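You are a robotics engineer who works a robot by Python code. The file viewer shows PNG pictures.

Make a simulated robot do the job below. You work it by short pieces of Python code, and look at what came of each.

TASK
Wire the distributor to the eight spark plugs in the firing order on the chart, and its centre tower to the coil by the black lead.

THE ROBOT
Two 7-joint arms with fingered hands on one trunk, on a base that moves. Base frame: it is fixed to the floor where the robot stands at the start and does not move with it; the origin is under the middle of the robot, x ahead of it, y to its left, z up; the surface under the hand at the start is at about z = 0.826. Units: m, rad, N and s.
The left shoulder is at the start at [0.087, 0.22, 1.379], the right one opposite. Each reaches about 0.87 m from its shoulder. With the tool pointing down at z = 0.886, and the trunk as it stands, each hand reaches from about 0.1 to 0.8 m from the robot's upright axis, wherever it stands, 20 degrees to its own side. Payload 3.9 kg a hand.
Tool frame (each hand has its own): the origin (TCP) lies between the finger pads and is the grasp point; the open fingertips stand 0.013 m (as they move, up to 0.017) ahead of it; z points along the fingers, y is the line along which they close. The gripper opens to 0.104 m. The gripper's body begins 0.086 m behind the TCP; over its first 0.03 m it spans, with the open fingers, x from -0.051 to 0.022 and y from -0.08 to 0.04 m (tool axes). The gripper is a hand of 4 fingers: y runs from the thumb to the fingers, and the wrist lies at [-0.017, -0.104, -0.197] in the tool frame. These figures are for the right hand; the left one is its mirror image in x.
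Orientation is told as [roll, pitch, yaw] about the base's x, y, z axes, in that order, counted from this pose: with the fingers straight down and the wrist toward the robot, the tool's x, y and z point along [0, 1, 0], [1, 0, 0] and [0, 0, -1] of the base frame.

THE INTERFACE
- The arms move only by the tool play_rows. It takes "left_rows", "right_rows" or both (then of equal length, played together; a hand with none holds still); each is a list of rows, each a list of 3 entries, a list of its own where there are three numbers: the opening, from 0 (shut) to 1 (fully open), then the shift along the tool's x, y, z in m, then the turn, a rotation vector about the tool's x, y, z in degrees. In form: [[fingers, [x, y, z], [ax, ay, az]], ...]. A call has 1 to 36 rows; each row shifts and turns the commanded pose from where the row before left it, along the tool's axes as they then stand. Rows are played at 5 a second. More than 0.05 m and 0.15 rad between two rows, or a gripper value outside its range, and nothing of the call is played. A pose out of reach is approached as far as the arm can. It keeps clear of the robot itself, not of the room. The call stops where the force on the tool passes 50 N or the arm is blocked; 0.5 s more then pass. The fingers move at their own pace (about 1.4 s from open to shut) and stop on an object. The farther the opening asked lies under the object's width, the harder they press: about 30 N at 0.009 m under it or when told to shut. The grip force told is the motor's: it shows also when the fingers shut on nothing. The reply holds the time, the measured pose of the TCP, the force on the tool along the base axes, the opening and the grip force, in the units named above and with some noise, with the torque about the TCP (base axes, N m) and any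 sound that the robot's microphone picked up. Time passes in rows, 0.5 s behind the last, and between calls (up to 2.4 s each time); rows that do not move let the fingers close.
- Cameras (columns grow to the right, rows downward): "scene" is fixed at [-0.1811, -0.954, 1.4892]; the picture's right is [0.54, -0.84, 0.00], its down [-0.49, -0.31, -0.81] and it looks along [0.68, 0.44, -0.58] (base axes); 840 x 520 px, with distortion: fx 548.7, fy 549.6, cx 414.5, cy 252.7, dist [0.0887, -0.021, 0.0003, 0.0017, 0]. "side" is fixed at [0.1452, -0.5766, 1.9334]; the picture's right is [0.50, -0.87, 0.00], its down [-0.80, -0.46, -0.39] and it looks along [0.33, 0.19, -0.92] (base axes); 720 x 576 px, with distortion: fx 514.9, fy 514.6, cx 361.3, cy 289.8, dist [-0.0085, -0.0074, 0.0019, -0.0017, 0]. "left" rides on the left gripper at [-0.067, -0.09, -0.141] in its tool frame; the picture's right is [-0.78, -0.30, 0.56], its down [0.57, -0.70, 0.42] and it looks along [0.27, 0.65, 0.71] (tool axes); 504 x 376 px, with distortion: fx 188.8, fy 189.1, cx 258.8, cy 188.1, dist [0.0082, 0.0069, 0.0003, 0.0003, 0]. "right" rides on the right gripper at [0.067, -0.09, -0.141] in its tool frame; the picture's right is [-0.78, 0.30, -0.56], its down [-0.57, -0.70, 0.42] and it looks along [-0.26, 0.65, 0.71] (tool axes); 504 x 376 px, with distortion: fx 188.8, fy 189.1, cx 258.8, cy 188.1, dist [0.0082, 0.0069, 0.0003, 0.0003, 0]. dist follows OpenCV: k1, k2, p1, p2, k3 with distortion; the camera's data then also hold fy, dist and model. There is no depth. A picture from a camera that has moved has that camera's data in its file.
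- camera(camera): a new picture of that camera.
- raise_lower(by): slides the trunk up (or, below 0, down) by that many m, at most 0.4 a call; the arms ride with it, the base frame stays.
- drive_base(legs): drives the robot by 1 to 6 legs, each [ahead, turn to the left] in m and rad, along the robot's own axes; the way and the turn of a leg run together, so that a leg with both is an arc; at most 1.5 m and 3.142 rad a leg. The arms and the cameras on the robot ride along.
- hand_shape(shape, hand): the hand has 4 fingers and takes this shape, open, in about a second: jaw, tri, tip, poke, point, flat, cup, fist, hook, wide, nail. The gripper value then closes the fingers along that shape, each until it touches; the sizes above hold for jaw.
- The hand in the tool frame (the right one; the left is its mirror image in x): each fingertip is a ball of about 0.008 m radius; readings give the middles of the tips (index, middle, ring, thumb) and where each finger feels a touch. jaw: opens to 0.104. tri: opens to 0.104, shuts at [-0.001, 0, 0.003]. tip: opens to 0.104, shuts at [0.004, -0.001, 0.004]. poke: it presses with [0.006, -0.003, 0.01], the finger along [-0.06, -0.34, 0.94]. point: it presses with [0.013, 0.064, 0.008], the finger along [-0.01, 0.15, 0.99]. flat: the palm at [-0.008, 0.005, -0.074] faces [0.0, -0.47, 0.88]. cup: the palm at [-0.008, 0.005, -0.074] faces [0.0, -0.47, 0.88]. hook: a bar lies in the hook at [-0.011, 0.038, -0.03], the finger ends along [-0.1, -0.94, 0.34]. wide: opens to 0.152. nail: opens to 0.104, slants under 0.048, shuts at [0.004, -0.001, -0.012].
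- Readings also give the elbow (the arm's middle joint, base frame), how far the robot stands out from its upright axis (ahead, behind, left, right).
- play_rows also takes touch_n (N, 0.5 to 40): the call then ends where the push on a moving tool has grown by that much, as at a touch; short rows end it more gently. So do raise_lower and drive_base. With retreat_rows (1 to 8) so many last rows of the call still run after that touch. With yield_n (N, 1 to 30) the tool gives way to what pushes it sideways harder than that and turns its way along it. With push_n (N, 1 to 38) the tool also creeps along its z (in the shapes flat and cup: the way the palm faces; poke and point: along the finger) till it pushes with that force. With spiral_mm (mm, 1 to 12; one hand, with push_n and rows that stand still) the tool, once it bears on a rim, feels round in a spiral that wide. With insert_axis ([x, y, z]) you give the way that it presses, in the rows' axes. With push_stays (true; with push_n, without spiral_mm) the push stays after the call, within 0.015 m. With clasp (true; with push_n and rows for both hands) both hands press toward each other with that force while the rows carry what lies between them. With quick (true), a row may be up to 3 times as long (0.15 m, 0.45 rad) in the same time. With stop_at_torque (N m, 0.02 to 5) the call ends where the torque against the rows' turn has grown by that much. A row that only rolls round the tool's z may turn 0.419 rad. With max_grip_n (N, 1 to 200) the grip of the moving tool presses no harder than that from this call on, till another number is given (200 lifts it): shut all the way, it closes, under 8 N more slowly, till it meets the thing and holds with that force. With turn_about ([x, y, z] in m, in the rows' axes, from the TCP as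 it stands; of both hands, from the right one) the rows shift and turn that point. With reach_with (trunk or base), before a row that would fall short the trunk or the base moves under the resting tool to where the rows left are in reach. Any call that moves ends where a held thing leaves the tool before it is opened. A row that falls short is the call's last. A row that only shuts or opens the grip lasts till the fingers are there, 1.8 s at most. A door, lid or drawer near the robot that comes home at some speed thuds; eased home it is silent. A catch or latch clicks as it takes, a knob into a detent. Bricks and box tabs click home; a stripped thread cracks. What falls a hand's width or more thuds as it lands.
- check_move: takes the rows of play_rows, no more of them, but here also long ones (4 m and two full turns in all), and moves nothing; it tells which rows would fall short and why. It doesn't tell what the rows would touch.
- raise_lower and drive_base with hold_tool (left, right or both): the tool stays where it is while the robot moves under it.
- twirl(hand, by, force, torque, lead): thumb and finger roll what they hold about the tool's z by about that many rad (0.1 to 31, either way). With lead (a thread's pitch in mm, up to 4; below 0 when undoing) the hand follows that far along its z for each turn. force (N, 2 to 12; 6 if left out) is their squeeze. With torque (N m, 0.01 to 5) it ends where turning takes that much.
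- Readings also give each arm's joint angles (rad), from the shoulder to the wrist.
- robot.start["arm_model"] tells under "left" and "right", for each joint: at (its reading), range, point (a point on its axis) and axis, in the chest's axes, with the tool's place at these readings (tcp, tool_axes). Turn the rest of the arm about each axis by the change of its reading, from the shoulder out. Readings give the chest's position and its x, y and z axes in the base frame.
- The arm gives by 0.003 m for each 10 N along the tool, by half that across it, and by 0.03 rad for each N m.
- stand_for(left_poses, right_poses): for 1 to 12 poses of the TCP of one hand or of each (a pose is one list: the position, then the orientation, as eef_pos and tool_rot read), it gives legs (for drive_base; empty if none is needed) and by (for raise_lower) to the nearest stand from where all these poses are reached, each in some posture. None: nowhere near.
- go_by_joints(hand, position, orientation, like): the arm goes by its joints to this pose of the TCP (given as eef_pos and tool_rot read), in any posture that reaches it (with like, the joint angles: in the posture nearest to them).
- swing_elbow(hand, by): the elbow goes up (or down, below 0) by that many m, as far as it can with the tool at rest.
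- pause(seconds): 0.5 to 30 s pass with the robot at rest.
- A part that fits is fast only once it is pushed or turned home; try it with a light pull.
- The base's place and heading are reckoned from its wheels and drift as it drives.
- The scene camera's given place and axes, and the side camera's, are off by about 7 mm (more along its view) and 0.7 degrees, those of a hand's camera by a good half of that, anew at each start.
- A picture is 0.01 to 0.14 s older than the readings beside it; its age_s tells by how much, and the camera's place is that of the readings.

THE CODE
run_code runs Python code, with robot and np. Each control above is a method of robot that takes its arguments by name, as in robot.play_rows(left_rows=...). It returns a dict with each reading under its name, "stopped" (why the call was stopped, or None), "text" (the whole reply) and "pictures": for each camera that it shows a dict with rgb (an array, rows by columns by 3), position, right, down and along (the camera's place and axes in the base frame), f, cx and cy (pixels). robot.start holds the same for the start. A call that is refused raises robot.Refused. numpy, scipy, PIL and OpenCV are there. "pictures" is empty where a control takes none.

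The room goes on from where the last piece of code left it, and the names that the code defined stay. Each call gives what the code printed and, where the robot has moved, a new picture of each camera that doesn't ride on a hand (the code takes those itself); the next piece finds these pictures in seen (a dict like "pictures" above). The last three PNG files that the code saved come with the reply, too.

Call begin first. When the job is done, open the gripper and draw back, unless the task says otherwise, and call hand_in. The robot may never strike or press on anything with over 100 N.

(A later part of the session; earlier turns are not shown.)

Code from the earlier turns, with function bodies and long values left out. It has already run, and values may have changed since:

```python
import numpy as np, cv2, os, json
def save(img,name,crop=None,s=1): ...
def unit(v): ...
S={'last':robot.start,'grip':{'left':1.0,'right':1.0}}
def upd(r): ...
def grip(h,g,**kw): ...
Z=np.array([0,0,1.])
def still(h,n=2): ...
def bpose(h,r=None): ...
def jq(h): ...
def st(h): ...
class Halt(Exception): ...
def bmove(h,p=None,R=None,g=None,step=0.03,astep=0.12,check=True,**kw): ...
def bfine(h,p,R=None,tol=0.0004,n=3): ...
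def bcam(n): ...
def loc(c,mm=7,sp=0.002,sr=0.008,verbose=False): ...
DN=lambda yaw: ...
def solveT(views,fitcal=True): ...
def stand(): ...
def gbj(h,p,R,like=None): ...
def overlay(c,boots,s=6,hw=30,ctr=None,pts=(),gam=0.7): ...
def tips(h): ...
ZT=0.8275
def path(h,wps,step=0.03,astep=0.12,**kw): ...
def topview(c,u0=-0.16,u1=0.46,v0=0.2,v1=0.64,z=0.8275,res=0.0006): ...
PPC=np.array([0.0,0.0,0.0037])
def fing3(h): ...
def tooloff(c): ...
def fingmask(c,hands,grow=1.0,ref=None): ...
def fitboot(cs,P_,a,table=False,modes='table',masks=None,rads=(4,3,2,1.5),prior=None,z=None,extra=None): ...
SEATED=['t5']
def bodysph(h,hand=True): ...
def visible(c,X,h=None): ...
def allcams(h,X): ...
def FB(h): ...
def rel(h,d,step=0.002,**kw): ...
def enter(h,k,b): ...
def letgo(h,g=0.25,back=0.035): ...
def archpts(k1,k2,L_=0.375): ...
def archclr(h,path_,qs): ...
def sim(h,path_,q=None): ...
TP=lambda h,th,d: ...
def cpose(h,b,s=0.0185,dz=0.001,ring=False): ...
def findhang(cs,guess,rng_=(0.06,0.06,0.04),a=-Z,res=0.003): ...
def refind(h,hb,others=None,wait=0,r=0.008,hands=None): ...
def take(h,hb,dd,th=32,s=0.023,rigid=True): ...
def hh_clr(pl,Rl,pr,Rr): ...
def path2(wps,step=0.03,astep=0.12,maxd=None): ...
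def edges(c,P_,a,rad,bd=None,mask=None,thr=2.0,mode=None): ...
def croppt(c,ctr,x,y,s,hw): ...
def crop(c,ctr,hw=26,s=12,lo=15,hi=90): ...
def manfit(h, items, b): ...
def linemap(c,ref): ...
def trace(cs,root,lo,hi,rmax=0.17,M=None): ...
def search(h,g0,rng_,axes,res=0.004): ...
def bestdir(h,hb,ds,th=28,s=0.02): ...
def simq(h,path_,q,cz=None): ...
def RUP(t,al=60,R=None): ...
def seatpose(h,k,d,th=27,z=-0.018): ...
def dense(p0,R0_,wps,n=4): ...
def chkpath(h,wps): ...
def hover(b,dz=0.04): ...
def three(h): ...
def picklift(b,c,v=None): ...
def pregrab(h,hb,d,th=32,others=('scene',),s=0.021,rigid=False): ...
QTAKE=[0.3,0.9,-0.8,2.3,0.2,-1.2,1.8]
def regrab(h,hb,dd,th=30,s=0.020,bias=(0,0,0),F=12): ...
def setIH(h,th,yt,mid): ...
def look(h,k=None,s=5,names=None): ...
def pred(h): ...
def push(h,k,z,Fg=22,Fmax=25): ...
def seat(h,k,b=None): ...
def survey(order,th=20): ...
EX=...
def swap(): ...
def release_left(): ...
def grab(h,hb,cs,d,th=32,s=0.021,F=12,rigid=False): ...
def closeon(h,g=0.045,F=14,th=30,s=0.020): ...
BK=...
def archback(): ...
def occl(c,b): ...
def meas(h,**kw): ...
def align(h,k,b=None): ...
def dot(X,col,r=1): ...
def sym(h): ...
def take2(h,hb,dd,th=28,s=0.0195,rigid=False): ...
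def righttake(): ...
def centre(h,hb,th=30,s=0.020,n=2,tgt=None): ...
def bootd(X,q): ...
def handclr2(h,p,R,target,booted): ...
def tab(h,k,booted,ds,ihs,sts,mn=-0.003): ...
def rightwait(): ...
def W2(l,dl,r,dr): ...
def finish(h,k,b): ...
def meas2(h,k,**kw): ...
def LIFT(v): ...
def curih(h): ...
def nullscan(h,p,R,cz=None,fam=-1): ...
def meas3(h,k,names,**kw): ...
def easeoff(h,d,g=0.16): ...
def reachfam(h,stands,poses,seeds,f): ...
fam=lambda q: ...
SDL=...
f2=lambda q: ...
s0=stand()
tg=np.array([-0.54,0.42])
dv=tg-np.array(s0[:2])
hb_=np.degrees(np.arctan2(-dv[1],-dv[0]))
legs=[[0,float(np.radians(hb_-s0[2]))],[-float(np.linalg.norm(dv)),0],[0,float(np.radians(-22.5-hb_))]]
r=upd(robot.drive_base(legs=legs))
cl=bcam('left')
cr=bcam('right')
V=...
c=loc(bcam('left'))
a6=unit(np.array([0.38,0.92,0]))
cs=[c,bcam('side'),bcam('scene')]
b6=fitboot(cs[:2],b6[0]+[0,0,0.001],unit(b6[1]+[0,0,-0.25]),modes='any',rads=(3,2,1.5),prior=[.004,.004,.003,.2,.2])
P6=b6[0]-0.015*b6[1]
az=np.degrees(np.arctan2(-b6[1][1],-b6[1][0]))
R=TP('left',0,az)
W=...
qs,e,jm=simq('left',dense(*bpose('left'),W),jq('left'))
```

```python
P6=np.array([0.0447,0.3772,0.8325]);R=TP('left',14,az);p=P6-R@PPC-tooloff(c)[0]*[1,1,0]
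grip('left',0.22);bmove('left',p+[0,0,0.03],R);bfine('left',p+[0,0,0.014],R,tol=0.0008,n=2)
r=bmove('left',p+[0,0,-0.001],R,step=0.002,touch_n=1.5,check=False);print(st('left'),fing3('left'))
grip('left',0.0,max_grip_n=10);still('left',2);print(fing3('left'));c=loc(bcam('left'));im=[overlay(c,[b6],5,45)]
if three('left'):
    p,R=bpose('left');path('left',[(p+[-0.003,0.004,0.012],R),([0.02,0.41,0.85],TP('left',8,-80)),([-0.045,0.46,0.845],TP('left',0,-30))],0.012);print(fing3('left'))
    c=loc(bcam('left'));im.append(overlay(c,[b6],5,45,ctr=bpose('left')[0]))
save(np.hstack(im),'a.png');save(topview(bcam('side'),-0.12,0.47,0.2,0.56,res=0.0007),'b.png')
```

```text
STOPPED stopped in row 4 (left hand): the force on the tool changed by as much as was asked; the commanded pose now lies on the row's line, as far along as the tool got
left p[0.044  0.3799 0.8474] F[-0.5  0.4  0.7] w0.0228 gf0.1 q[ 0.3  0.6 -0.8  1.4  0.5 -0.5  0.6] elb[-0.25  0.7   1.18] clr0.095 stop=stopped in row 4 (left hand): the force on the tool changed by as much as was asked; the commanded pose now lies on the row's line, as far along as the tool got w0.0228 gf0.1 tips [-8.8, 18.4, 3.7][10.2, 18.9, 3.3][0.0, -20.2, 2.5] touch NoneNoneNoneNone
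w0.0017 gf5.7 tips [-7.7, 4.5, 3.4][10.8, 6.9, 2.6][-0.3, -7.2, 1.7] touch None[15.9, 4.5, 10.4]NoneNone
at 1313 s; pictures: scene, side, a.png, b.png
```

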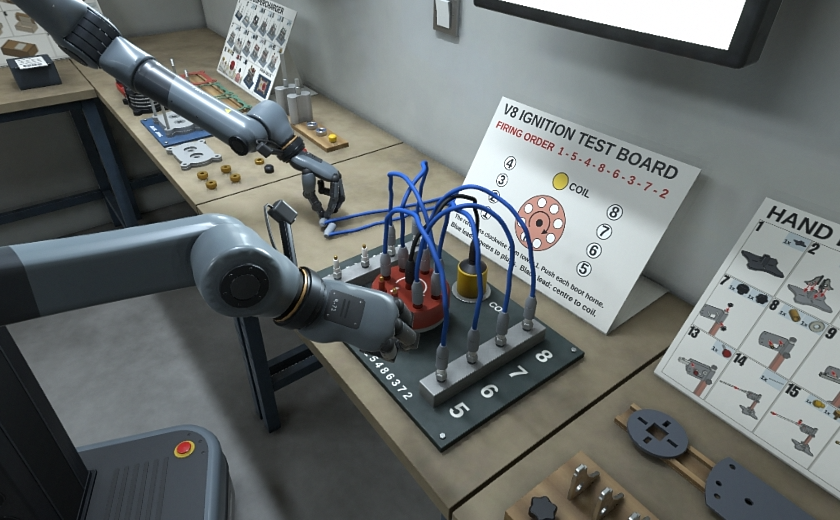

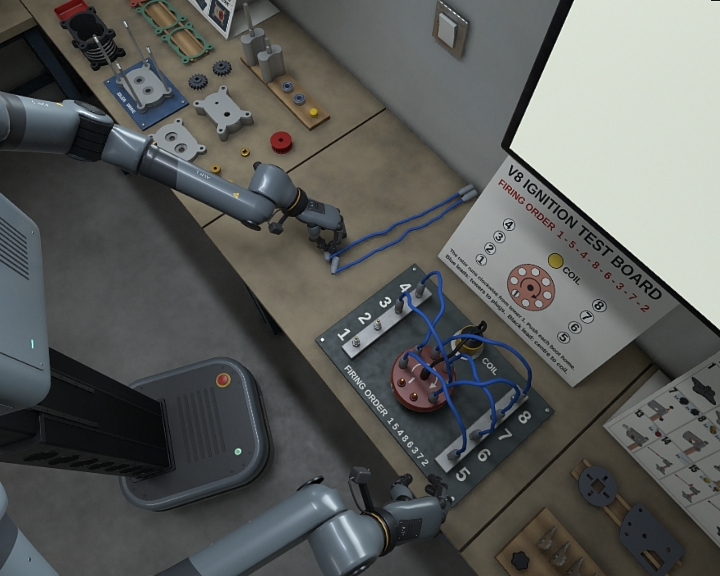

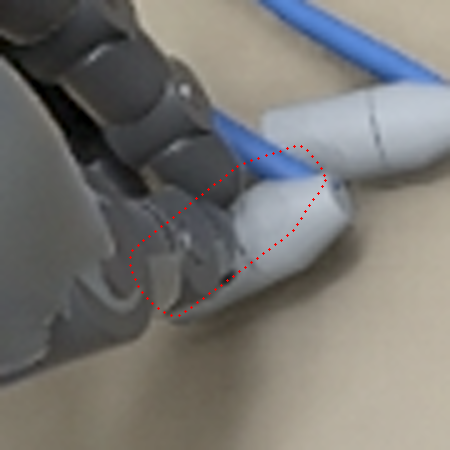

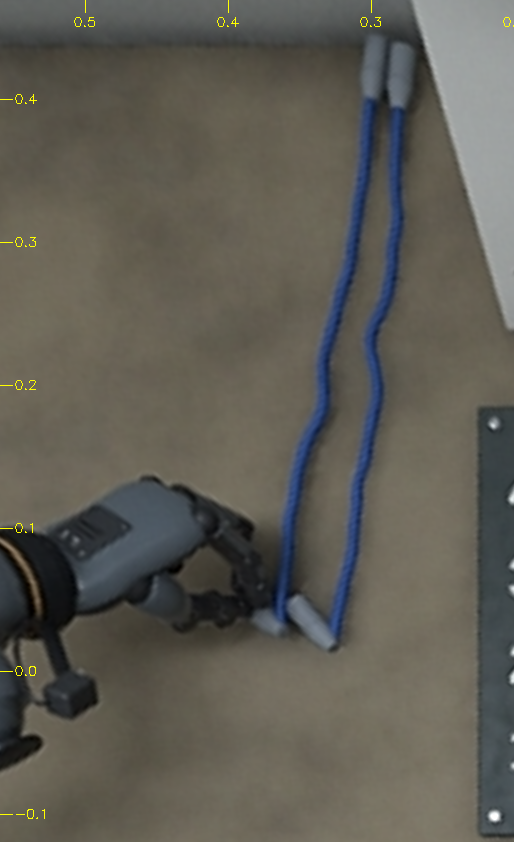

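```python
rel('left',[0,0,0.03],0.006);grip('left',0.22);bmove('left',[0.04,0.40,0.90],TP('left',0,az));still('left')
c=loc(bcam('left'));sd=bcam('side')
b6=fitboot([c],np.array([0.046,0.394,ZT]),unit(np.array([0.45,0.9,0])),table=True,masks=[fingmask(c,['left'],1)],rads=(7,5,3,2,1.5));print(b6,S['fit'],c['nlm'])
save(np.hstack([overlay(c,[b6],6,45),overlay(sd,[b6],6,45)]),'a.png')
```

```text
(array([0.0532, 0.3907, 0.8275]), array([0.5368, 0.8437, 0.    ])) [(60, 0.49, False)] 11
at 1317 s; pictures: scene, side, a.png
```

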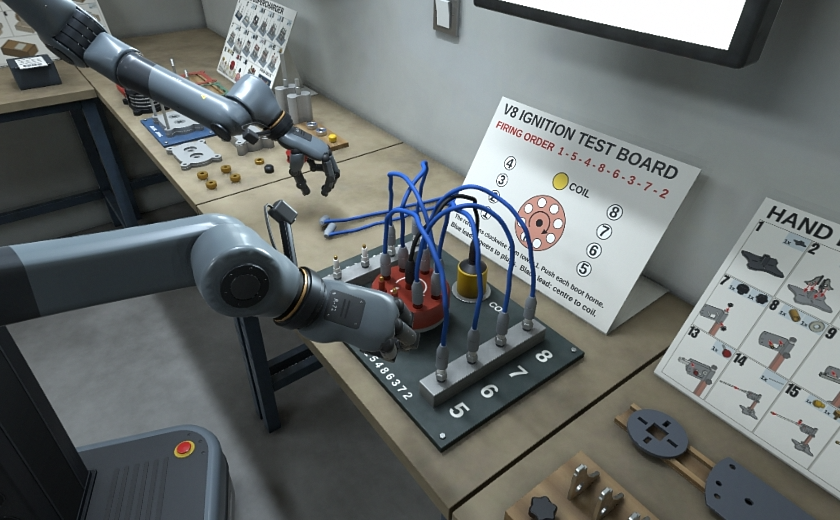

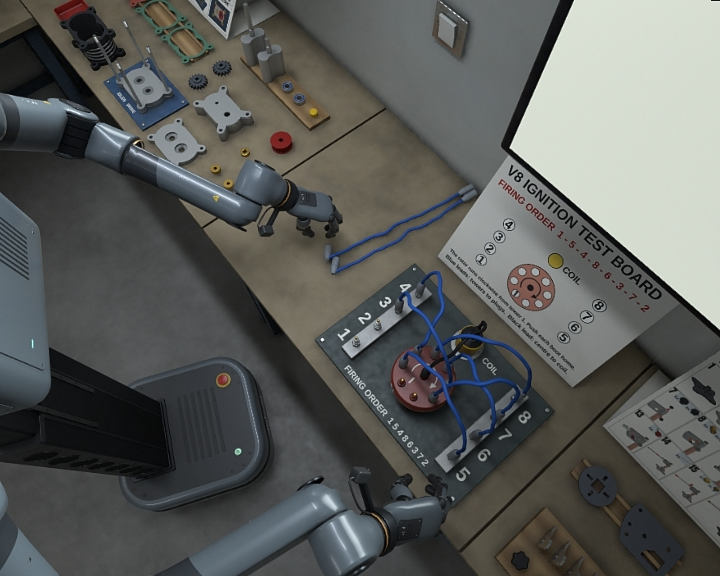

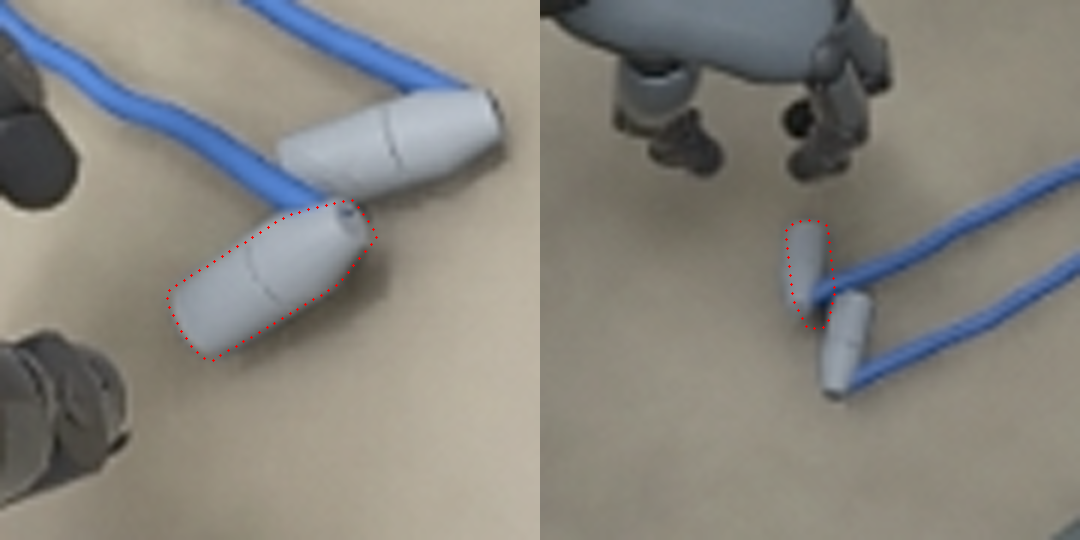

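```python
def sweep(pts,d=-90,z=0.8345):
    R=TP('left',0,d);grip('left',0.02,max_grip_n=4);bmove('left',[*pts[0],z+0.04],R);off=tooloff(loc(bcam('left')))[0];print('off',off.round(4));off[2]=0
    bfine('left',np.array([*pts[0],z+0.012])-off,R,tol=0.0008,n=2);r=bmove('left',np.array([*pts[0],z])-off,R,step=0.003,touch_n=3,check=False);print(st('left')[:60],fing3('left'))
    if bpose('left')[0][2]>z+0.003: raise Halt('stopped high')
    for q in pts[1:]:
        r=bmove('left',np.array([*q,z])-off,R,step=0.005,touch_n=5,check=False);print(st('left')[:60])
        if r['stopped']: break
    rel('left',[0,0.01,0.05],0.012)
sweep([(0.095,0.383),(0.03,0.382),(-0.012,0.378)])
bmove('left',[0.0,0.42,0.92],DN(-90));c=loc(bcam('left'));save(np.hstack([topview(x,-0.06,0.14,0.28,0.44,res=0.0004) for x in(c,bcam('side'))]),'a.png')
```

```text
off [-0.  0.  0.]
left p[0.0955 0.3824 0.8342] F[-0.6  0.7 -0.3] w0.0021 gf0.1 w0.0021 gf0.1 tips [-8.2, 9.5, 3.7][10.2, 9.0, 4.1][0.7, -9.6, 1.9] touch NoneNoneNoneNone
left p[0.0294 0.3824 0.8343] F[ 0.4 -0.4  0.2] w0.0021 gf0.1
left p[-0.0115  0.3791  0.8331] F[ 0.1 -1.1 -0.7] w0.0021 gf
at 1333 s; pictures: scene, side, a.png
```

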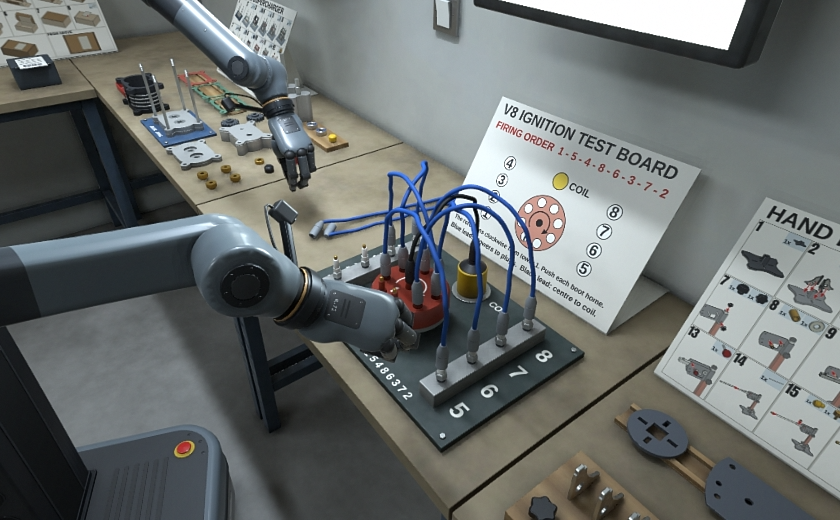

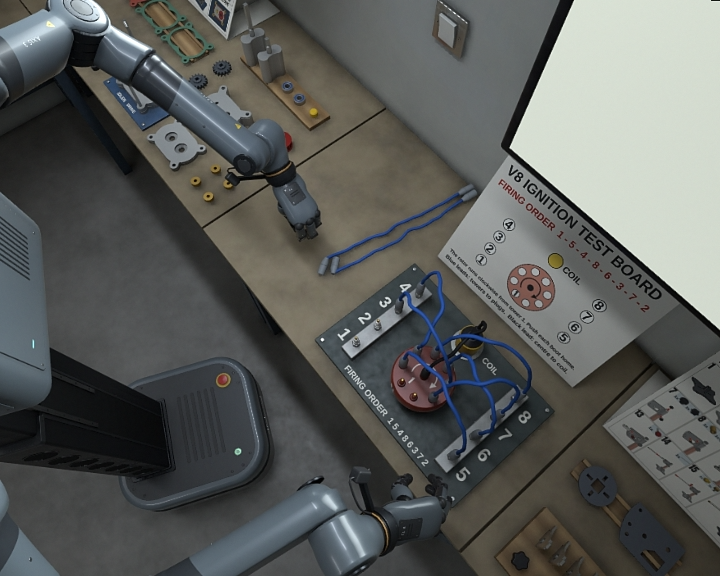

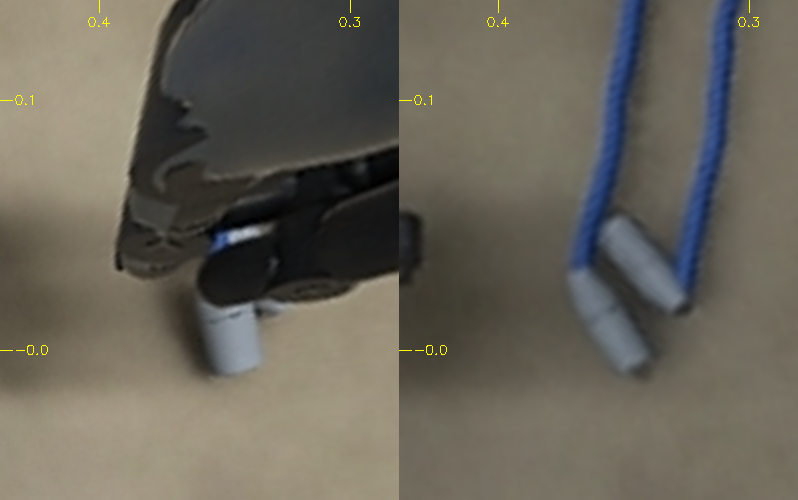

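```python
def sweep(pts,d=-90,z=0.8345,out=(0,0,0.05)):
    R=TP('left',0,d);grip('left',0.02,max_grip_n=4);bmove('left',[*pts[0],z+0.04],R);off=tooloff(loc(bcam('left')))[0];off[2]=0
    bfine('left',np.array([*pts[0],z+0.012])-off,R,tol=0.0008,n=2);r=bmove('left',np.array([*pts[0],z])-off,R,step=0.003,touch_n=3,check=False);print(st('left')[:60],fing3('left'))
    if bpose('left')[0][2]>z+0.003: raise Halt('stopped high')
    for q in pts[1:]:
        r=bmove('left',np.array([*q,z])-off,R,step=0.003,touch_n=5,check=False);print(st('left')[:60])
        if r['stopped']: break
    rel('left',out,0.012)
sweep([(-0.011,0.313),(-0.010,0.348)],d=-100,out=(0,-0.006,0.05))
grip('left',0.22);bmove('left',[0.02,0.38,0.90],DN(-90));c=loc(bcam('left'));save(np.hstack([topview(x,-0.06,0.14,0.28,0.44,res=0.0004) for x in(c,bcam('side'))]),'a.png');print(st('left'))
```

```text
left p[-0.012   0.311   0.8335] F[-0.6 -1.3  0.5] w0.0021 gf w0.0021 gf0.0 tips [-8.2, 9.5, 3.7][10.2, 9.0, 4.1][0.7, -9.6, 1.9] touch NoneNoneNoneNone
left p[-0.0128  0.3502  0.8359] F[ 1.7 -0.7  0.1] w0.0021 gf
left p[0.0193 0.3792 0.9009] F[ 0.5  0.5 -0.3] w0.0221 gf0.1 q[ 0.8  1.  -1.3  1.5  1.6 -0.5 -0.7] elb[-0.14  0.71  1.3 ] clr0.160 stop=None
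at 1347 s; pictures: scene, side, a.png
```

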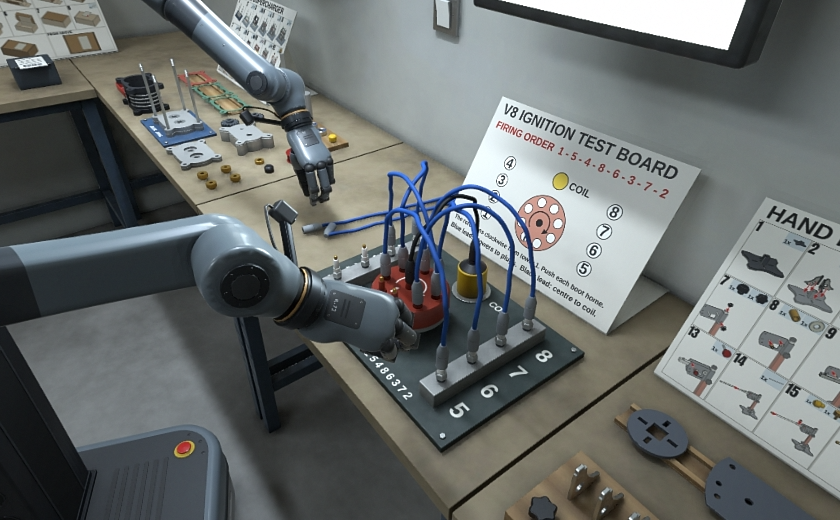

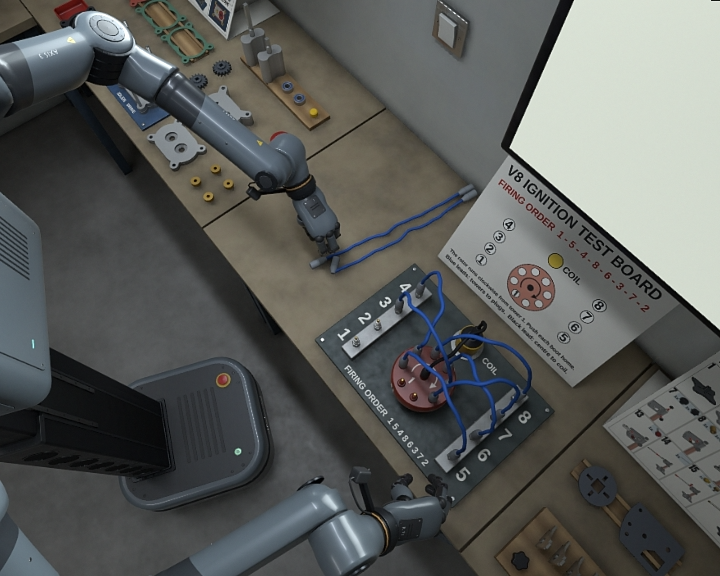

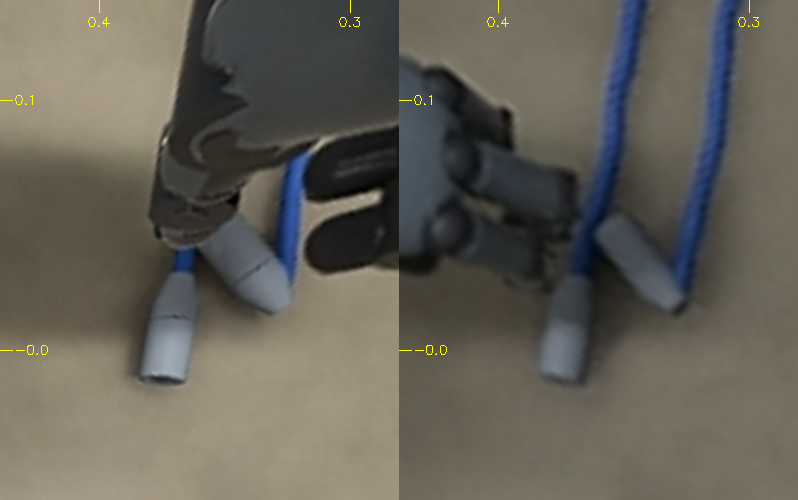

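```python
def simall(sh):
    sh=np.array(sh,float);S_=lambda W:[(np.array(p,float)+sh,R) for p,R in W]
    WL=S_(LIFT(0.39)+[e[:2] for e in EX]+[([0.0,0.365,1.025],TP('left',-15,-210))])
    ql,e,jm=simq('left',dense(*bpose('left'),WL),jq('left'));print('L',round(e,4),round(jm,2),ql[19].round(1),ql[-1].round(1))
    WR=S_([([0.06,0.15,1.25],TP('right',30,80)),([0.08,0.28,1.14],TP('right',30,80)),([0.087,0.345,0.985],TP('right',30,80))]+[e[2:] for e in EX]+[e[2:] for e in BK])
    pp=dense(*bpose('right'),[([-0.15,-0.1,1.25],TP('right',30,60))]+WR);qr,e,jm=simq('right',pp,jq('right'));print('R',round(e,4),round(jm,2),qr[15].round(1),qr[35].round(1),qr[-1].round(1),np.round(archclr('right',pp,qr),3))
    WL=S_([([0.035,0.305,0.985],TP('left',30,-110))]+[e[:2] for e in BK]);q0=reachfam('left',[stand()],WL[:1],SDL,f2)[1][0,0];ql,e,jm=simq('left',dense(*WL[0],WL[1:]),q0);print('L2',round(e,4),round(jm,2),q0.round(1),ql[-1].round(1))
for sh in([0,0,0],[-0.03,0.05,0.0],[-0.05,0.08,0.02]): print(sh);simall(sh)
```

```text
[0, 0, 0]
L 0.0005 0.05 [ 1.3  1.1 -0.9  1.2  2.6 -1.4 -0. ] [ 0.8  1.2 -1.2  1.9  1.7 -0.7 -1.2]
R 0.0208 0.02 [ 0.8  0.1 -1.1  1.1  0.5 -0.6  1.1] [ 1.1  0.3 -1.   0.7 -2.7 -1.5  2.3] [ 1.4  0.8 -1.4  1.4  1.3 -0.8  0.8] [0.024 0.036]
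L2 0.0003 0.49 [ 0.6  1.  -1.3  1.7  0.2 -0.4  1.8] [ 0.9  1.2 -1.4  2.   0.5 -0.8  1.7]
[-0.03, 0.05, 0.0]
L 0.0005 0.02 [ 1.3  1.3 -1.   1.4  2.8 -1.4 -0. ] [ 0.4  1.2 -0.8  2.   1.6 -0.8 -1.2]
R 0.0009 0.04 [ 0.7  0.1 -1.2  1.2  0.3 -0.7  1.3] [ 1.2  0.3 -1.3  0.9 -2.4 -1.4  2.1] [ 1.3  0.8 -1.2  1.6  1.1 -1.   1. ] [0.074 0.077]
L2 0.0004 0.36 [ 0.5  1.1 -1.3  1.8  0.1 -0.4  1.9] [ 0.8  1.3 -1.3  2.1  0.4 -0.8  1.7]
[-0.05, 0.08, 0.02]
L 0.0005 0.02 [ 1.3  1.5 -1.   1.5  2.8 -1.4 -0. ] [ 0.1  1.2 -0.5  2.1  1.6 -1.  -1.2]
R 0.0004 0.34 [ 0.7  0.1 -1.2  1.3  0.2 -0.7  1.5] [ 1.3  0.4 -1.4  1.1 -2.2 -1.4  2. ] [ 1.3  0.8 -1.2  1.7  1.  -1.1  1. ] [0.074 0.117]
L2 0.0004 0.25 [ 0.7  1.3 -1.5  1.9 -0.3 -0.3  2.4] [ 1.2  1.5 -1.8  2.3  0.3 -0.7  2. ]
at 1347 s; pictures: none, as the robot has not moved
```

```python
path('left',[([0.0,0.45,1.02],DN(-90))]);gbj('left',[-0.02,0.47,1.02],DN(-90),like=[-0.3,0.9,-0.2,2.0,1.5,-1.0,-0.9]);print(st('left'))
SH=np.array([-0.055,0.11,0.025]);simall(SH)
EX0,BK0=EX,BK
EX=[(np.array(a)+SH,b_,np.array(c_)+SH,d_) for a,b_,c_,d_ in EX0];BK=[(np.array(a)+SH,b_,np.array(c_)+SH,d_) for a,b_,c_,d_ in BK0]
def LIFT(v): return [([-0.01,v+0.03,0.97],DN(-90)),([0.02,0.45,1.12],TP('left',20,-175)),([0.02,0.47,1.25],TP('left',45,-170)),([0.015,0.47,1.32],TP('left',55,-165)),(np.array([0.05,0.33,1.40])+SH,TP('left',60,-160))]
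def righttake(th=28):
    path('right',[(np.array([0.08,0.28,1.14])+SH,TP('right',30,80)),(np.array([0.085,0.28,1.02])+SH,TP('right',30,80))])
    hb=search('right',np.array([0.088,0.35,0.96])+SH,(0.04,0.04,0.02),[-Z])
    take2('right',(hb[0],-Z),80,th=th);print(st('right'),fing3('left'))
def release_left():
    path('left',[(np.array([0.0,0.365,1.025])+SH,TP('left',-15,-210))],0.02)
    grip('left',0.4);print([l for l in S['last']['text'].split('\n') if 'heard' in l])
    path('left',[(np.array([-0.01,0.45,1.06])+SH,DN(-90))],0.03)
    gbj('left',np.array([0.06,0.43,1.03])+SH,TP('left',30,-105),like=QTAKE);print(st('left'),fing3('right'))
    hb=search('left',np.array([0.04,0.31,0.965])+SH,(0.07,0.06,0.03),[-Z]);save(np.hstack(S['im']),'b.png');return hb
path('right',[([-0.15,-0.1,1.25],TP('right',30,60)),([0.0,0.2,1.27],TP('right',30,80))]);grip('right',0.4);print(st('right'))
b=(np.array([-0.012,0.374,ZT]),unit(np.array([-0.99,0.12,0])));p,R=cpose('left',b,ring=True);path('left',[(p+[0,0,0.12],R)])
b,c=hover(b);print(st('left'));save(overlay(c,[b],6,45),'a.png')
qs,e,jm=simq('left',dense(*bpose('left'),LIFT(0.37)+[e[:2] for e in EX]),jq('left'));print(qs[3::4].round(1),e,jm,chkpath('left',LIFT(0.37)+[e[:2] for e in EX])[:60])
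```

```text
left p[-0.0196  0.4717  1.0186] F[ 0.6 -0.2 -0.1] w0.0221 gf0.1 q[-0.   0.8 -0.2  2.   1.2 -1.3 -0.8] elb[-0.3   0.77  1.2 ] clr0.274 stop=None
L 0.0005 0.02 [ 0.7  0.9  0.1  1.6  2.2 -1.8  0.4] [-0.1  0.6 -0.   2.2  1.2 -1.5 -1.4]
R 0.0005 0.3 [ 0.8  0.1 -1.3  1.3  0.2 -0.8  1.5] [ 1.4  0.3 -1.5  1.1 -2.1 -1.4  1.9] [ 1.3  0.8 -1.2  1.8  1.  -1.1  1.1] [0.075 0.144]
L2 0.0005 0.21 [ 0.6  1.4 -1.5  1.9 -0.4 -0.2  2.5] [ 1.2  1.6 -1.8  2.3  0.3 -0.6  1.9]
right p[0.0008 0.2004 1.2703] F[ 0.7 -0.2 -0.7] w0.0402 gf0.1 q[ 0.8  0.7 -0.6  2.   0.9 -1.2  1.1] elb[-0.41 -0.03  1.29] clr0.276 stop=None
(array([-0.0109,  0.3757,  0.8275]), array([-0.9878,  0.1557,  0.    ])) [(56, 0.41, False)] 19 [-0.0016 -0.0016 -0.0016  0.0005 -0.0008  0.0009]
left p[0.0037 0.3725 0.8723] F[0.4 0.3 0.3] w0.0221 gf0.0 q[ 0.3  0.5 -0.5  1.4  1.1 -1.1 -1.1] elb[-0.24  0.67  1.18] clr0.131 stop=None
[[ 0.1  0.6 -0.4  1.8  1.1 -1.2 -0.8]
 [ 0.3  0.8 -0.1  1.7  1.5 -1.6 -0.5]
 [ 0.5  0.8  0.   1.5  1.9 -1.9 -0.1]
 [ 0.6  0.8  0.1  1.5  2.  -1.9  0.1]
 [ 0.7  0.9  0.2  1.6  2.2 -1.8  0.5]
 [ 0.4  0.9  0.4  1.8  2.2 -1.8  0.5]
 [ 0.2  0.9  0.5  1.9  2.3 -1.9  0.4]
 [ 0.2  0.9  0.5  2.   2.2 -2.   0.2]
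 [ 0.   0.8  0.3  2.2  1.9 -2.  -0.5]
 [-0.2  0.7  0.1  2.3  1.3 -1.6 -1.2]] 0.0004989197231154194 0.020000000000000018 every row is in reach
left fingertips at the last pose, as n
at 1360 s; pictures: scene, side, a.png
```

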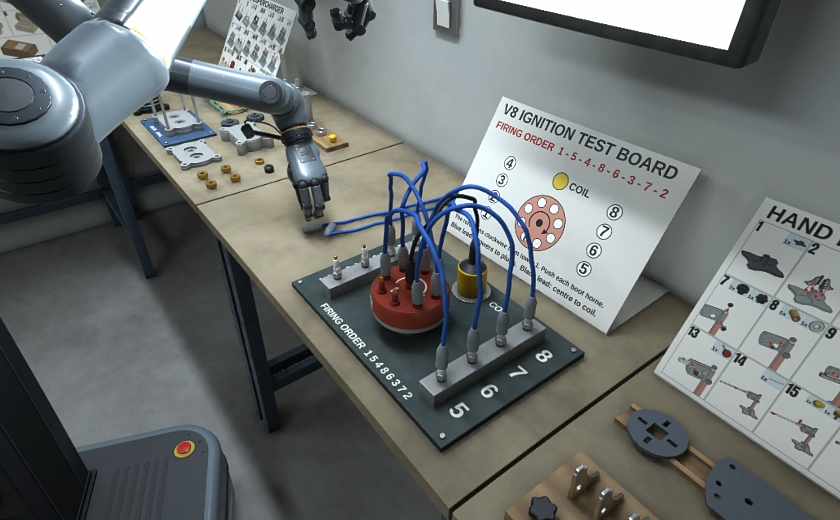

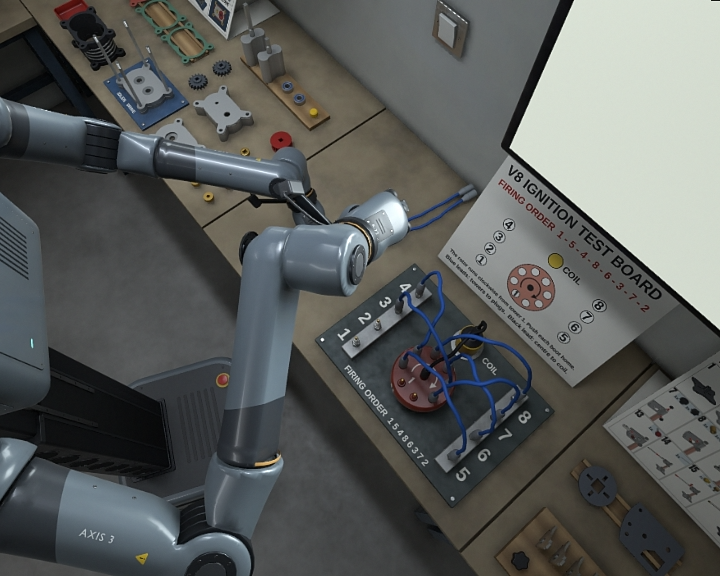

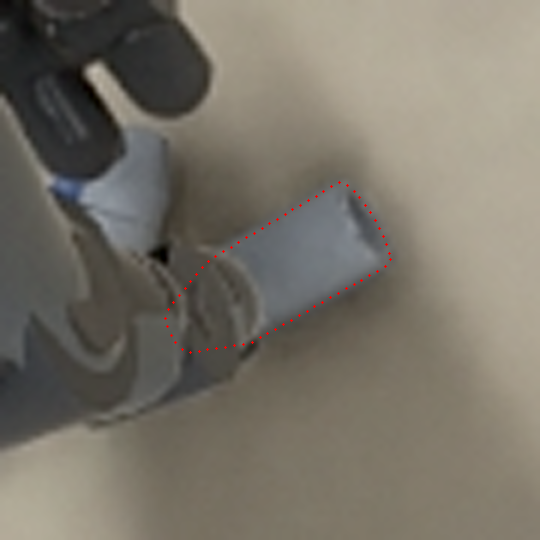

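```python
def pick_tri(h,b,F=15,g=0.22,ring=False):
    p,R=cpose(h,b,ring=ring);grip(h,g);bfine(h,p+[0,0,0.014],R)
    for tn in(1.5,2.5,4):
        r=bmove(h,p+[0,0,-0.004],R,step=0.002,touch_n=tn,check=False)
        if bpose(h)[0][2]<p[2]+0.0022: break
    else: raise Halt('stopped high')
    print(st(h)[:70],fing3(h),tips(h)[:,2])
    grip(h,0.0,max_grip_n=F);still(h,3);print(st(h)[:70],fing3(h))
    p1,R1=bpose(h);bmove(h,p1+[0,0,0.02],R,step=0.005,check=False);still(h);print(st(h)[:70],fing3(h))
upd(robot.swing_elbow(hand='left',by=0.05));print(st('left'));b,c=hover(b)
picklift(b,c);righttake(th=33)
```

```text
left p[0.0033 0.3722 0.8717] F[-0.4  0.1  0.3] w0.0221 gf0.1 q[ 0.5  0.7 -0.9  1.4  1.4 -0.8 -1. ] elb[-0.2   0.7   1.22] clr0.129 stop=None
(array([-0.0112,  0.3755,  0.8275]), array([-0.9854,  0.1703,  0.    ])) [(57, 0.37, False)] 11 [-0.003  -0.0013 -0.0011 -0.0001 -0.001   0.0006]
off [ 0.001  -0.0012  0.    ]
STOPPED stopped in row 9 (left hand): the force on the tool changed by as much as was asked; the commanded pose now lies on the row's line, as far along as the tool got
left p[0.0029 0.3739 0.8317] F[-0.1  0.7  0.6] w0.0224 gf0.0 q[ 0.5  0 w0.0224 gf0.0 tips [-7.9, 19.4, 4.1][11.4, 18.9, 3.6][0.3, -19.6, 3.1] touch [-13.0, 19.1, 12.4]NoneNoneNone [0.8276 0.8286]
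left p[0.003  0.3739 0.8316] F[0.2 0.3 0.9] w0.012 gf12.5 q[ 0.5  0.6  w0.012 gf12.5 tips [-7.8, 12.6, 3.8][11.4, 13.3, 4.4][-0.1, -14.9, 3.4] touch [-8.5, 8.6, 2.8][11.1, 8.6, 3.6]None[-0.1, -8.8, 4.0]
left p[0.0034 0.3739 0.8503] F[-0.4  0.8 -0.3] w0.0119 gf13.7 q[ 0.5   w0.0119 gf13.7 tips [-7.8, 12.6, 3.8][11.4, 13.3, 4.4][-0.1, -14.9, 3.4] touch [-8.9, 7.3, 3.8][9.9, 7.3, 4.2]None[0.3, -9.6, 4.3]
w0.0119 gf12.5 tips [-7.8, 12.6, 3.8][11.4, 13.3, 4.4][-0.1, -14.9, 3.4] touch [-7.9, 8.2, 2.8][10.9, 8.5, 4.2]None[-0.2, -8.8, 4.8]
left p[-0.0049  0.4373  1.4265] F[ 0.4 -0.1 -0.3] w0.0119 gf12.9 q[ 0.8  1.3 -0.3  1.6  2.5 -1.6  0.2] elb[-0.15  0.78  1.4 ] clr0.222 stop=None w0.0119 gf12.9 tips [-7.8, 12.6, 3.8][11.4, 13.3, 4.4][-0.1, -14.9, 3.4] touch [-7.2, 7.7, 2.7][10.3, 7.5, 3.1]None[-0.1, -9.1, 4.0]
(array([0.0364, 0.4553, 0.9868]), array([-0.0314, -0.0085, -0.9995])) 3.66 ['right'] [(56, 0.2, True)]
['right', 'scene', 'side']['right', 'scene', 'side']hang (array([0.0378, 0.455 , 0.9861]), array([-0.0252, -0.0084, -0.9996])) 2.41 [(66, 0.22, True), (38, 0.21, False), (23, 0.23, True)] moved 0.0003 1 nlm 18
centre [ 0.4 -1.2  3. ] [(41, 0.29, True)]
centre [-0.5  1.8  1.2] [(44, 0.21, True)]
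centre [-2.9  0.1  4.2] [(38, 0.18, True)]
w0.0122 gf13.8 tips [7.6, 13.6, 3.3][-10.7, 13.4, 4.1][0.2, -12.7, 1.9] touch [6.3, 9.4, 2.6][-9.1, 9.1, 6.1]None[-0.5, -6.9, 2.0]
['right'] right boot [0.0347 0.4554 0.9882] axis [-0.103  0.058 -0.993] theta 30.4 ytilt -6.0 mid [0.2 1.7 0.9] [(33, 0.22, True)] [12] [-0.2  0.6 -0. ]
right p[0.0356 0.4534 1.0102] F[0.7 0.4 0.5] w0.0122 gf13.8 q[ 0.7  0.  -1.2  1.3  0.2 -0.7  1.4] elb[-0.37  0.15  1.2 ] clr0.234 stop=None w0.0124 gf12.1 tips [-7.8, 12.6, 3.8][11.3, 13.3, 3.6][0.4, -14.8, 2.2] touch [-8.1, 7.8, 3.3][12.0, 8.7, 4.8]None[0.2, -8.4, 3.0]
at 1391 s; pictures: scene, side, a.png
```

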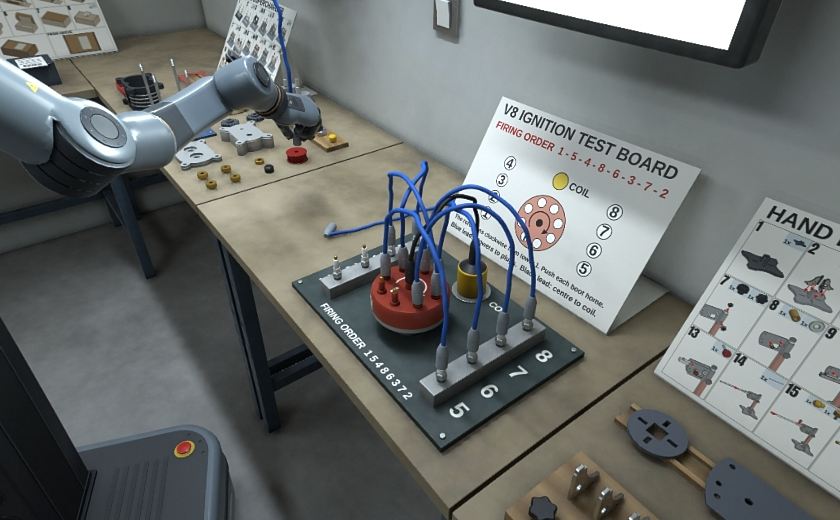

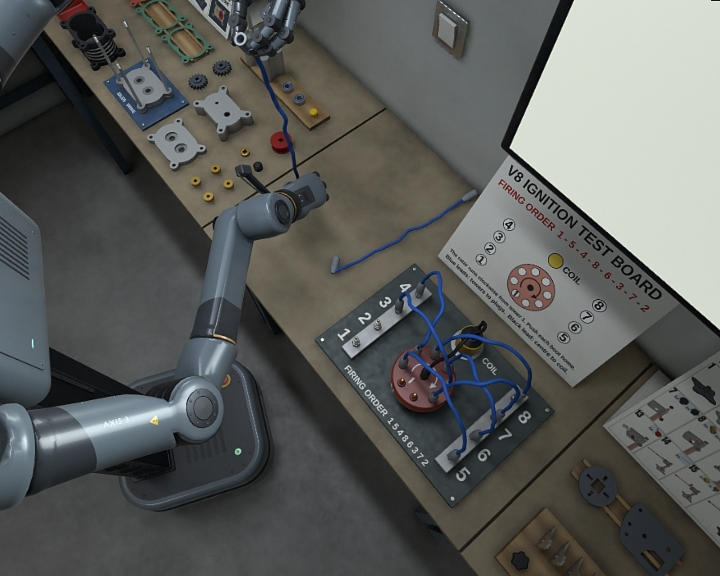

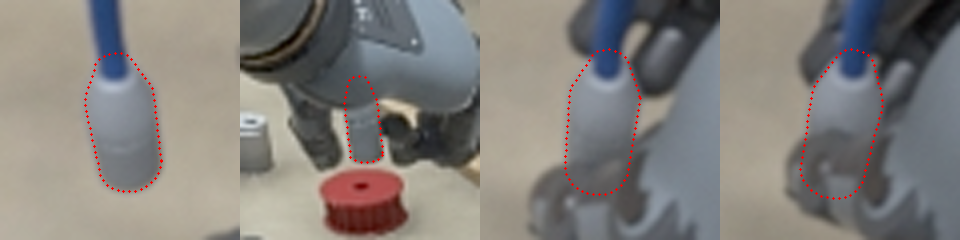

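```python
swap()
if not three('right'): raise Halt('right grip')
hb=release_left();take2('left',(hb[0],-Z),-110,th=28);print(st('left'),fing3('right'))
archback()
tab('right','t8',SEATED,list(range(-40,26,5)),[curih('right')],[stand()],mn=-0.003)
```

```text
w0.012 gf13.6 tips [-7.3, 14.9, 4.8][11.3, 13.3, 3.6][0.9, -14.8, 2.0] touch [-8.7, 8.8, 3.0][11.5, 8.3, 4.3]None[0.7, -8.8, 3.0]
w0.012 gf13.2 tips [8.2, 13.0, 4.9][-11.5, 13.1, 3.6][0.2, -12.7, 1.9] touch [5.2, 8.3, 2.1][-8.9, 7.9, 5.9]None[-0.5, -6.9, 2.1]
w0.014 gf13.0 tips [-7.3, 14.9, 4.8][11.2, 12.7, 3.7][0.0, -13.9, 2.7] touch [-7.7, 8.2, 3.2][10.8, 8.1, 3.9]None[0.2, -9.2, 2.9]
w0.0116 gf14.0 tips [8.6, 12.1, 3.0][-10.8, 12.6, 3.3][0.2, -12.7, 1.9] touch [4.0, 6.9, 0.7][-8.5, 7.6, 4.6]None[0.0, -8.4, 1.6]
['right', 'side'] right boot [0.0291 0.407  1.4371] axis [ 0.272 -0.196  0.942] theta 30.3 ytilt -4.9 mid [-3.   1.6  1.7] [(27, 0.58, True), (44, 0.37, True)] [0, None] [ 0.5 -1.3  0.4]
[]
left p[0.0048 0.5395 1.0559] F[ 0.5 -0.6  0.8] w0.0415 gf0.1 q[-0.4  1.3 -0.2  2.1  0.9 -0.4  1. ] elb[-0.33  0.88  1.35] clr0.279 stop=None w0.0118 gf14.6 tips [7.9, 11.8, 2.8][-11.4, 13.0, 3.6][0.8, -11.8, 2.4] touch [3.6, 8.0, 1.2][-9.5, 8.5, 3.7]None[-1.7, -7.3, 0.6]
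(array([-0.0272,  0.4191,  0.986 ]), array([-0.0249, -0.0115, -0.9996])) 3.17 ['left', 'scene'] [(57, 0.37, True), (43, 0.18, True)]
['left', 'scene']['left', 'scene']hang (array([-0.03  ,  0.418 ,  0.9867]), array([-0.0328, -0.0081, -0.9994])) 3.16 [(68, 0.36, True), (43, 0.19, True)] moved 0.0004 1 nlm 37
centre [2.7 0.7 6.3] [(48, 0.39, True), (43, 0.12, True)]
centre [-0.5 -0.6  0.1] [(43, 0.28, True), (43, 0.14, True)]
centre [-1.7  1.   5.1] [(41, 0.3, True), (43, 0.16, True)]
w0.0098 gf9.9 tips [-8.4, 12.6, 4.0][10.7, 11.8, 3.5][0.3, -13.0, 2.8] touch [-4.8, 8.3, 2.3][7.6, 7.6, 5.1]None[-0.1, -7.0, 2.9]
['left', 'scene'] left boot [-0.0333  0.4157  0.9874] axis [-0.094 -0.062 -0.994] theta 23.0 ytilt -3.9 mid [0.5 2.  2.1] [(39, 0.15, True), (36, 0.21, True)] [49, None] [-1.  -0.1  0.7]
left p[-0.0323  0.4191  1.0095] F[-0.6  0.4  0. ] w0.0098 gf9.9 q[-0.2  0.9 -0.5  2.1  0.5 -0.7  1. ] elb[-0.32  0.81  1.23] clr0.241 stop=None w0.0131 gf13.8 tips [7.9, 11.8, 2.8][-11.0, 12.6, 3.0][-0.5, -11.5, 1.8] touch [2.8, 7.5, 0.7][-8.2, 8.9, 2.7]None[-2.0, -7.1, 1.1]
left p[0.0042 0.4383 1.1039] F[-0.   0.6 -0.3] w0.0091 gf10.4 q[ 0.   1.1 -0.4  2.3  0.5 -1.1  1.1] elb[-0.27  0.82  1.27] clr0.280 stop=None w0.0091 gf10.4 tips [-8.4, 12.6, 4.0][10.7, 11.8, 3.5][0.3, -13.0, 2.8] touch [-4.9, 7.4, 3.8][7.8, 8.1, 5.1]None[-1.3, -6.6, 2.9]
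['left', 'scene', 'right'] left boot [0.0056 0.4406 1.0833] axis [-0.037  0.146 -0.989] theta 22.7 ytilt -4.0 mid [ 0.9  2.5 -1. ] [(40, 0.2, True), (30, 0.32, True), (45, 0.26, True)] [43, None, 10] [-0.6 -0.9  1. ]
right p[0.0554 0.2177 1.2337] F[-0.5  0.6 -1.1] w0.0129 gf14.1 q[ 1.2  0.7 -1.1  1.7  1.  -1.1  1.1] elb[-0.34 -0.02  1.39] clr0.209 stop=None w0.0129 gf14.1 tips [7.9, 11.8, 2.8][-11.0, 12.6, 3.0][-0.5, -11.5, 1.8] touch [3.4, 7.3, 1.7][-9.2, 9.1, 3.6]None[-2.7, -5.8, 1.6]
['right', 'scene'] right boot [0.0543 0.212  1.2132] axis [-0.174 -0.118 -0.978] theta 17.6 ytilt -9.1 mid [-3.2  3.1 -0.4] [(30, 0.23, True), (45, 0.24, True)] [10, None] [ 0.2 -2.1  0.4]
t8 right (17.6, -9.1) -35 -0 ('t2', 18) [-0.015  0.042] [0.49]
t8 right (17.6, -9.1) -30 4 ('t2', 18) [-0.01   0.053] [0.57]
t8 right (17.6, -9.1) -25 5 ('t7', 0) [-0.     0.064] [0.6]
t8 right (17.6, -9.1) -20 4 ('t1', 25) [0.008 0.074] [0.62]
t8 right (17.6, -9.1) -15 2 ('t1', 25) [0.008 0.081] [0.58]
t8 right (17.6, -9.1) -10 1 ('t1', 25) [0.006 0.084] [0.57]
t8 right (17.6, -9.1) -5 -0 ('t1', 25) [0.005 0.087] [0.61]
t8 right (17.6, -9.1) 0 -1 ('t1', 25) [0.004 0.091] [0.65]
t8 right (17.6, -9.1) 5 -1 ('t7', 3) [0.002 0.094] [0.69]
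t8 right (17.6, -9.1) 10 -2 ('t7', 4) [0.001 0.098] [0.76]
t8 right (17.6, -9.1) 15 -2 ('t7', 4) [-0.     0.101] [0.82]
t8 right (17.6, -9.1) 20 -2 ('t7', 4) [-0.001  0.104] [0.9]
t8 right (17.6, -9.1) 25 -3 ('t7', 9) [-0.003  0.107] [0.97]
at 1425 s; pictures: scene, side, b.png, a.png
```

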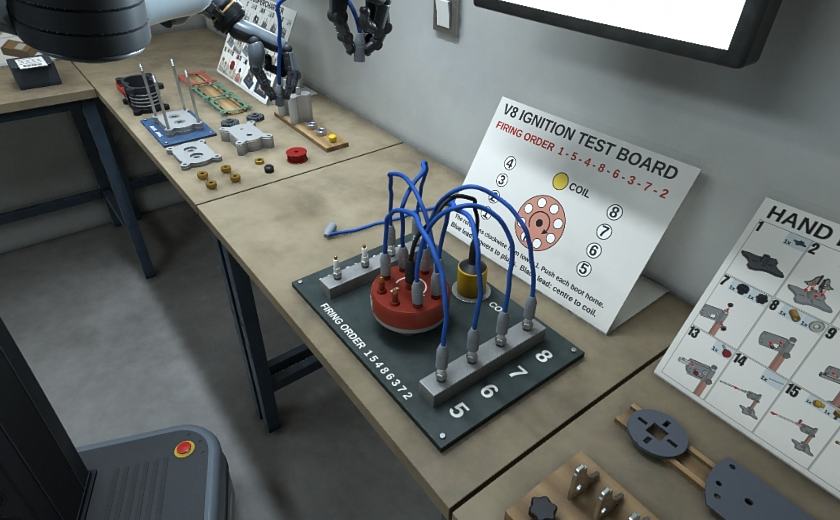

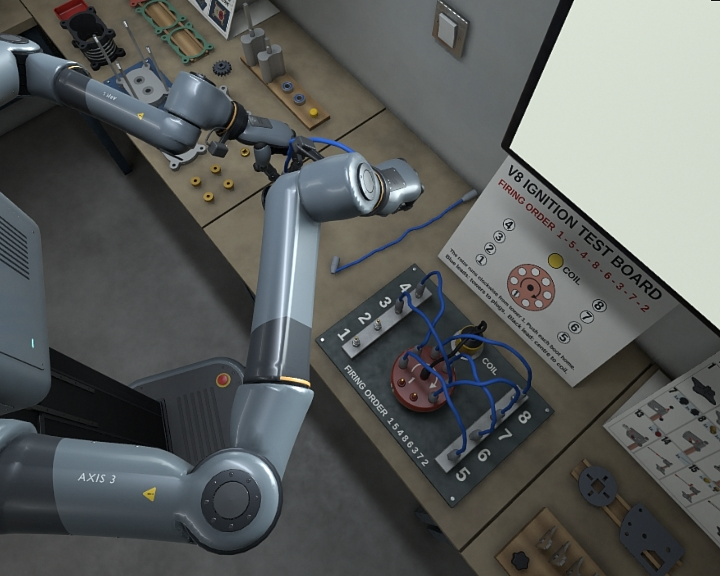

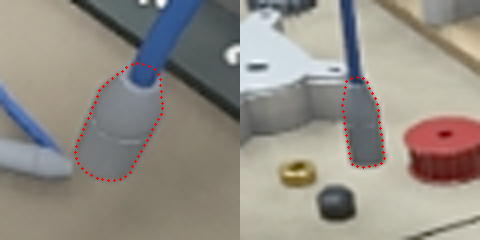

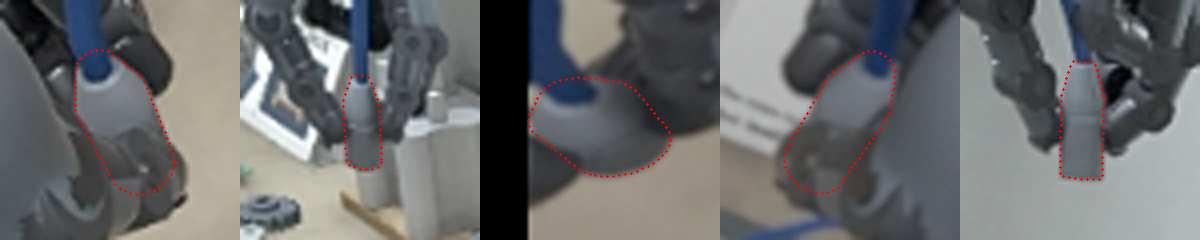

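```python
print(st('left'));print(st('right'));print(stand());print(curih('left'),curih('right'))
save(bcam('scene')['rgb'],'a.png');save(bcam('side')['rgb'],'b.png');save(np.hstack([bcam('left')['rgb'],bcam('right')['rgb']]),'c.png')
```

```text
left p[0.0042 0.4383 1.1039] F[-0.   0.6 -0.3] w0.0091 gf10.4 q[ 0.   1.1 -0.4  2.3  0.5 -1.1  1.1] elb[-0.27  0.82  1.27] clr0.280 stop=None
right p[0.0554 0.2177 1.2337] F[-0.5  0.6 -1.1] w0.0129 gf14.1 q[ 1.2  0.7 -1.1  1.7  1.  -1.1  1.1] elb[-0.34 -0.02  1.39] clr0.209 stop=None
(np.float64(-0.5420770758130145), np.float64(0.42172049020969754), np.float64(-22.21640179587898), np.float64(1.4188894872113413))
(22.7, -4.0, (np.float64(0.8597864781439537), np.float64(2.47324754886046), np.float64(-1.0338842402904842))) (17.6, -9.1, (np.float64(-3.221369169390279), np.float64(3.1319070259869455), np.float64(-0.44187905059591204)))
at 1425 s; pictures: a.png, b.png, c.png
```

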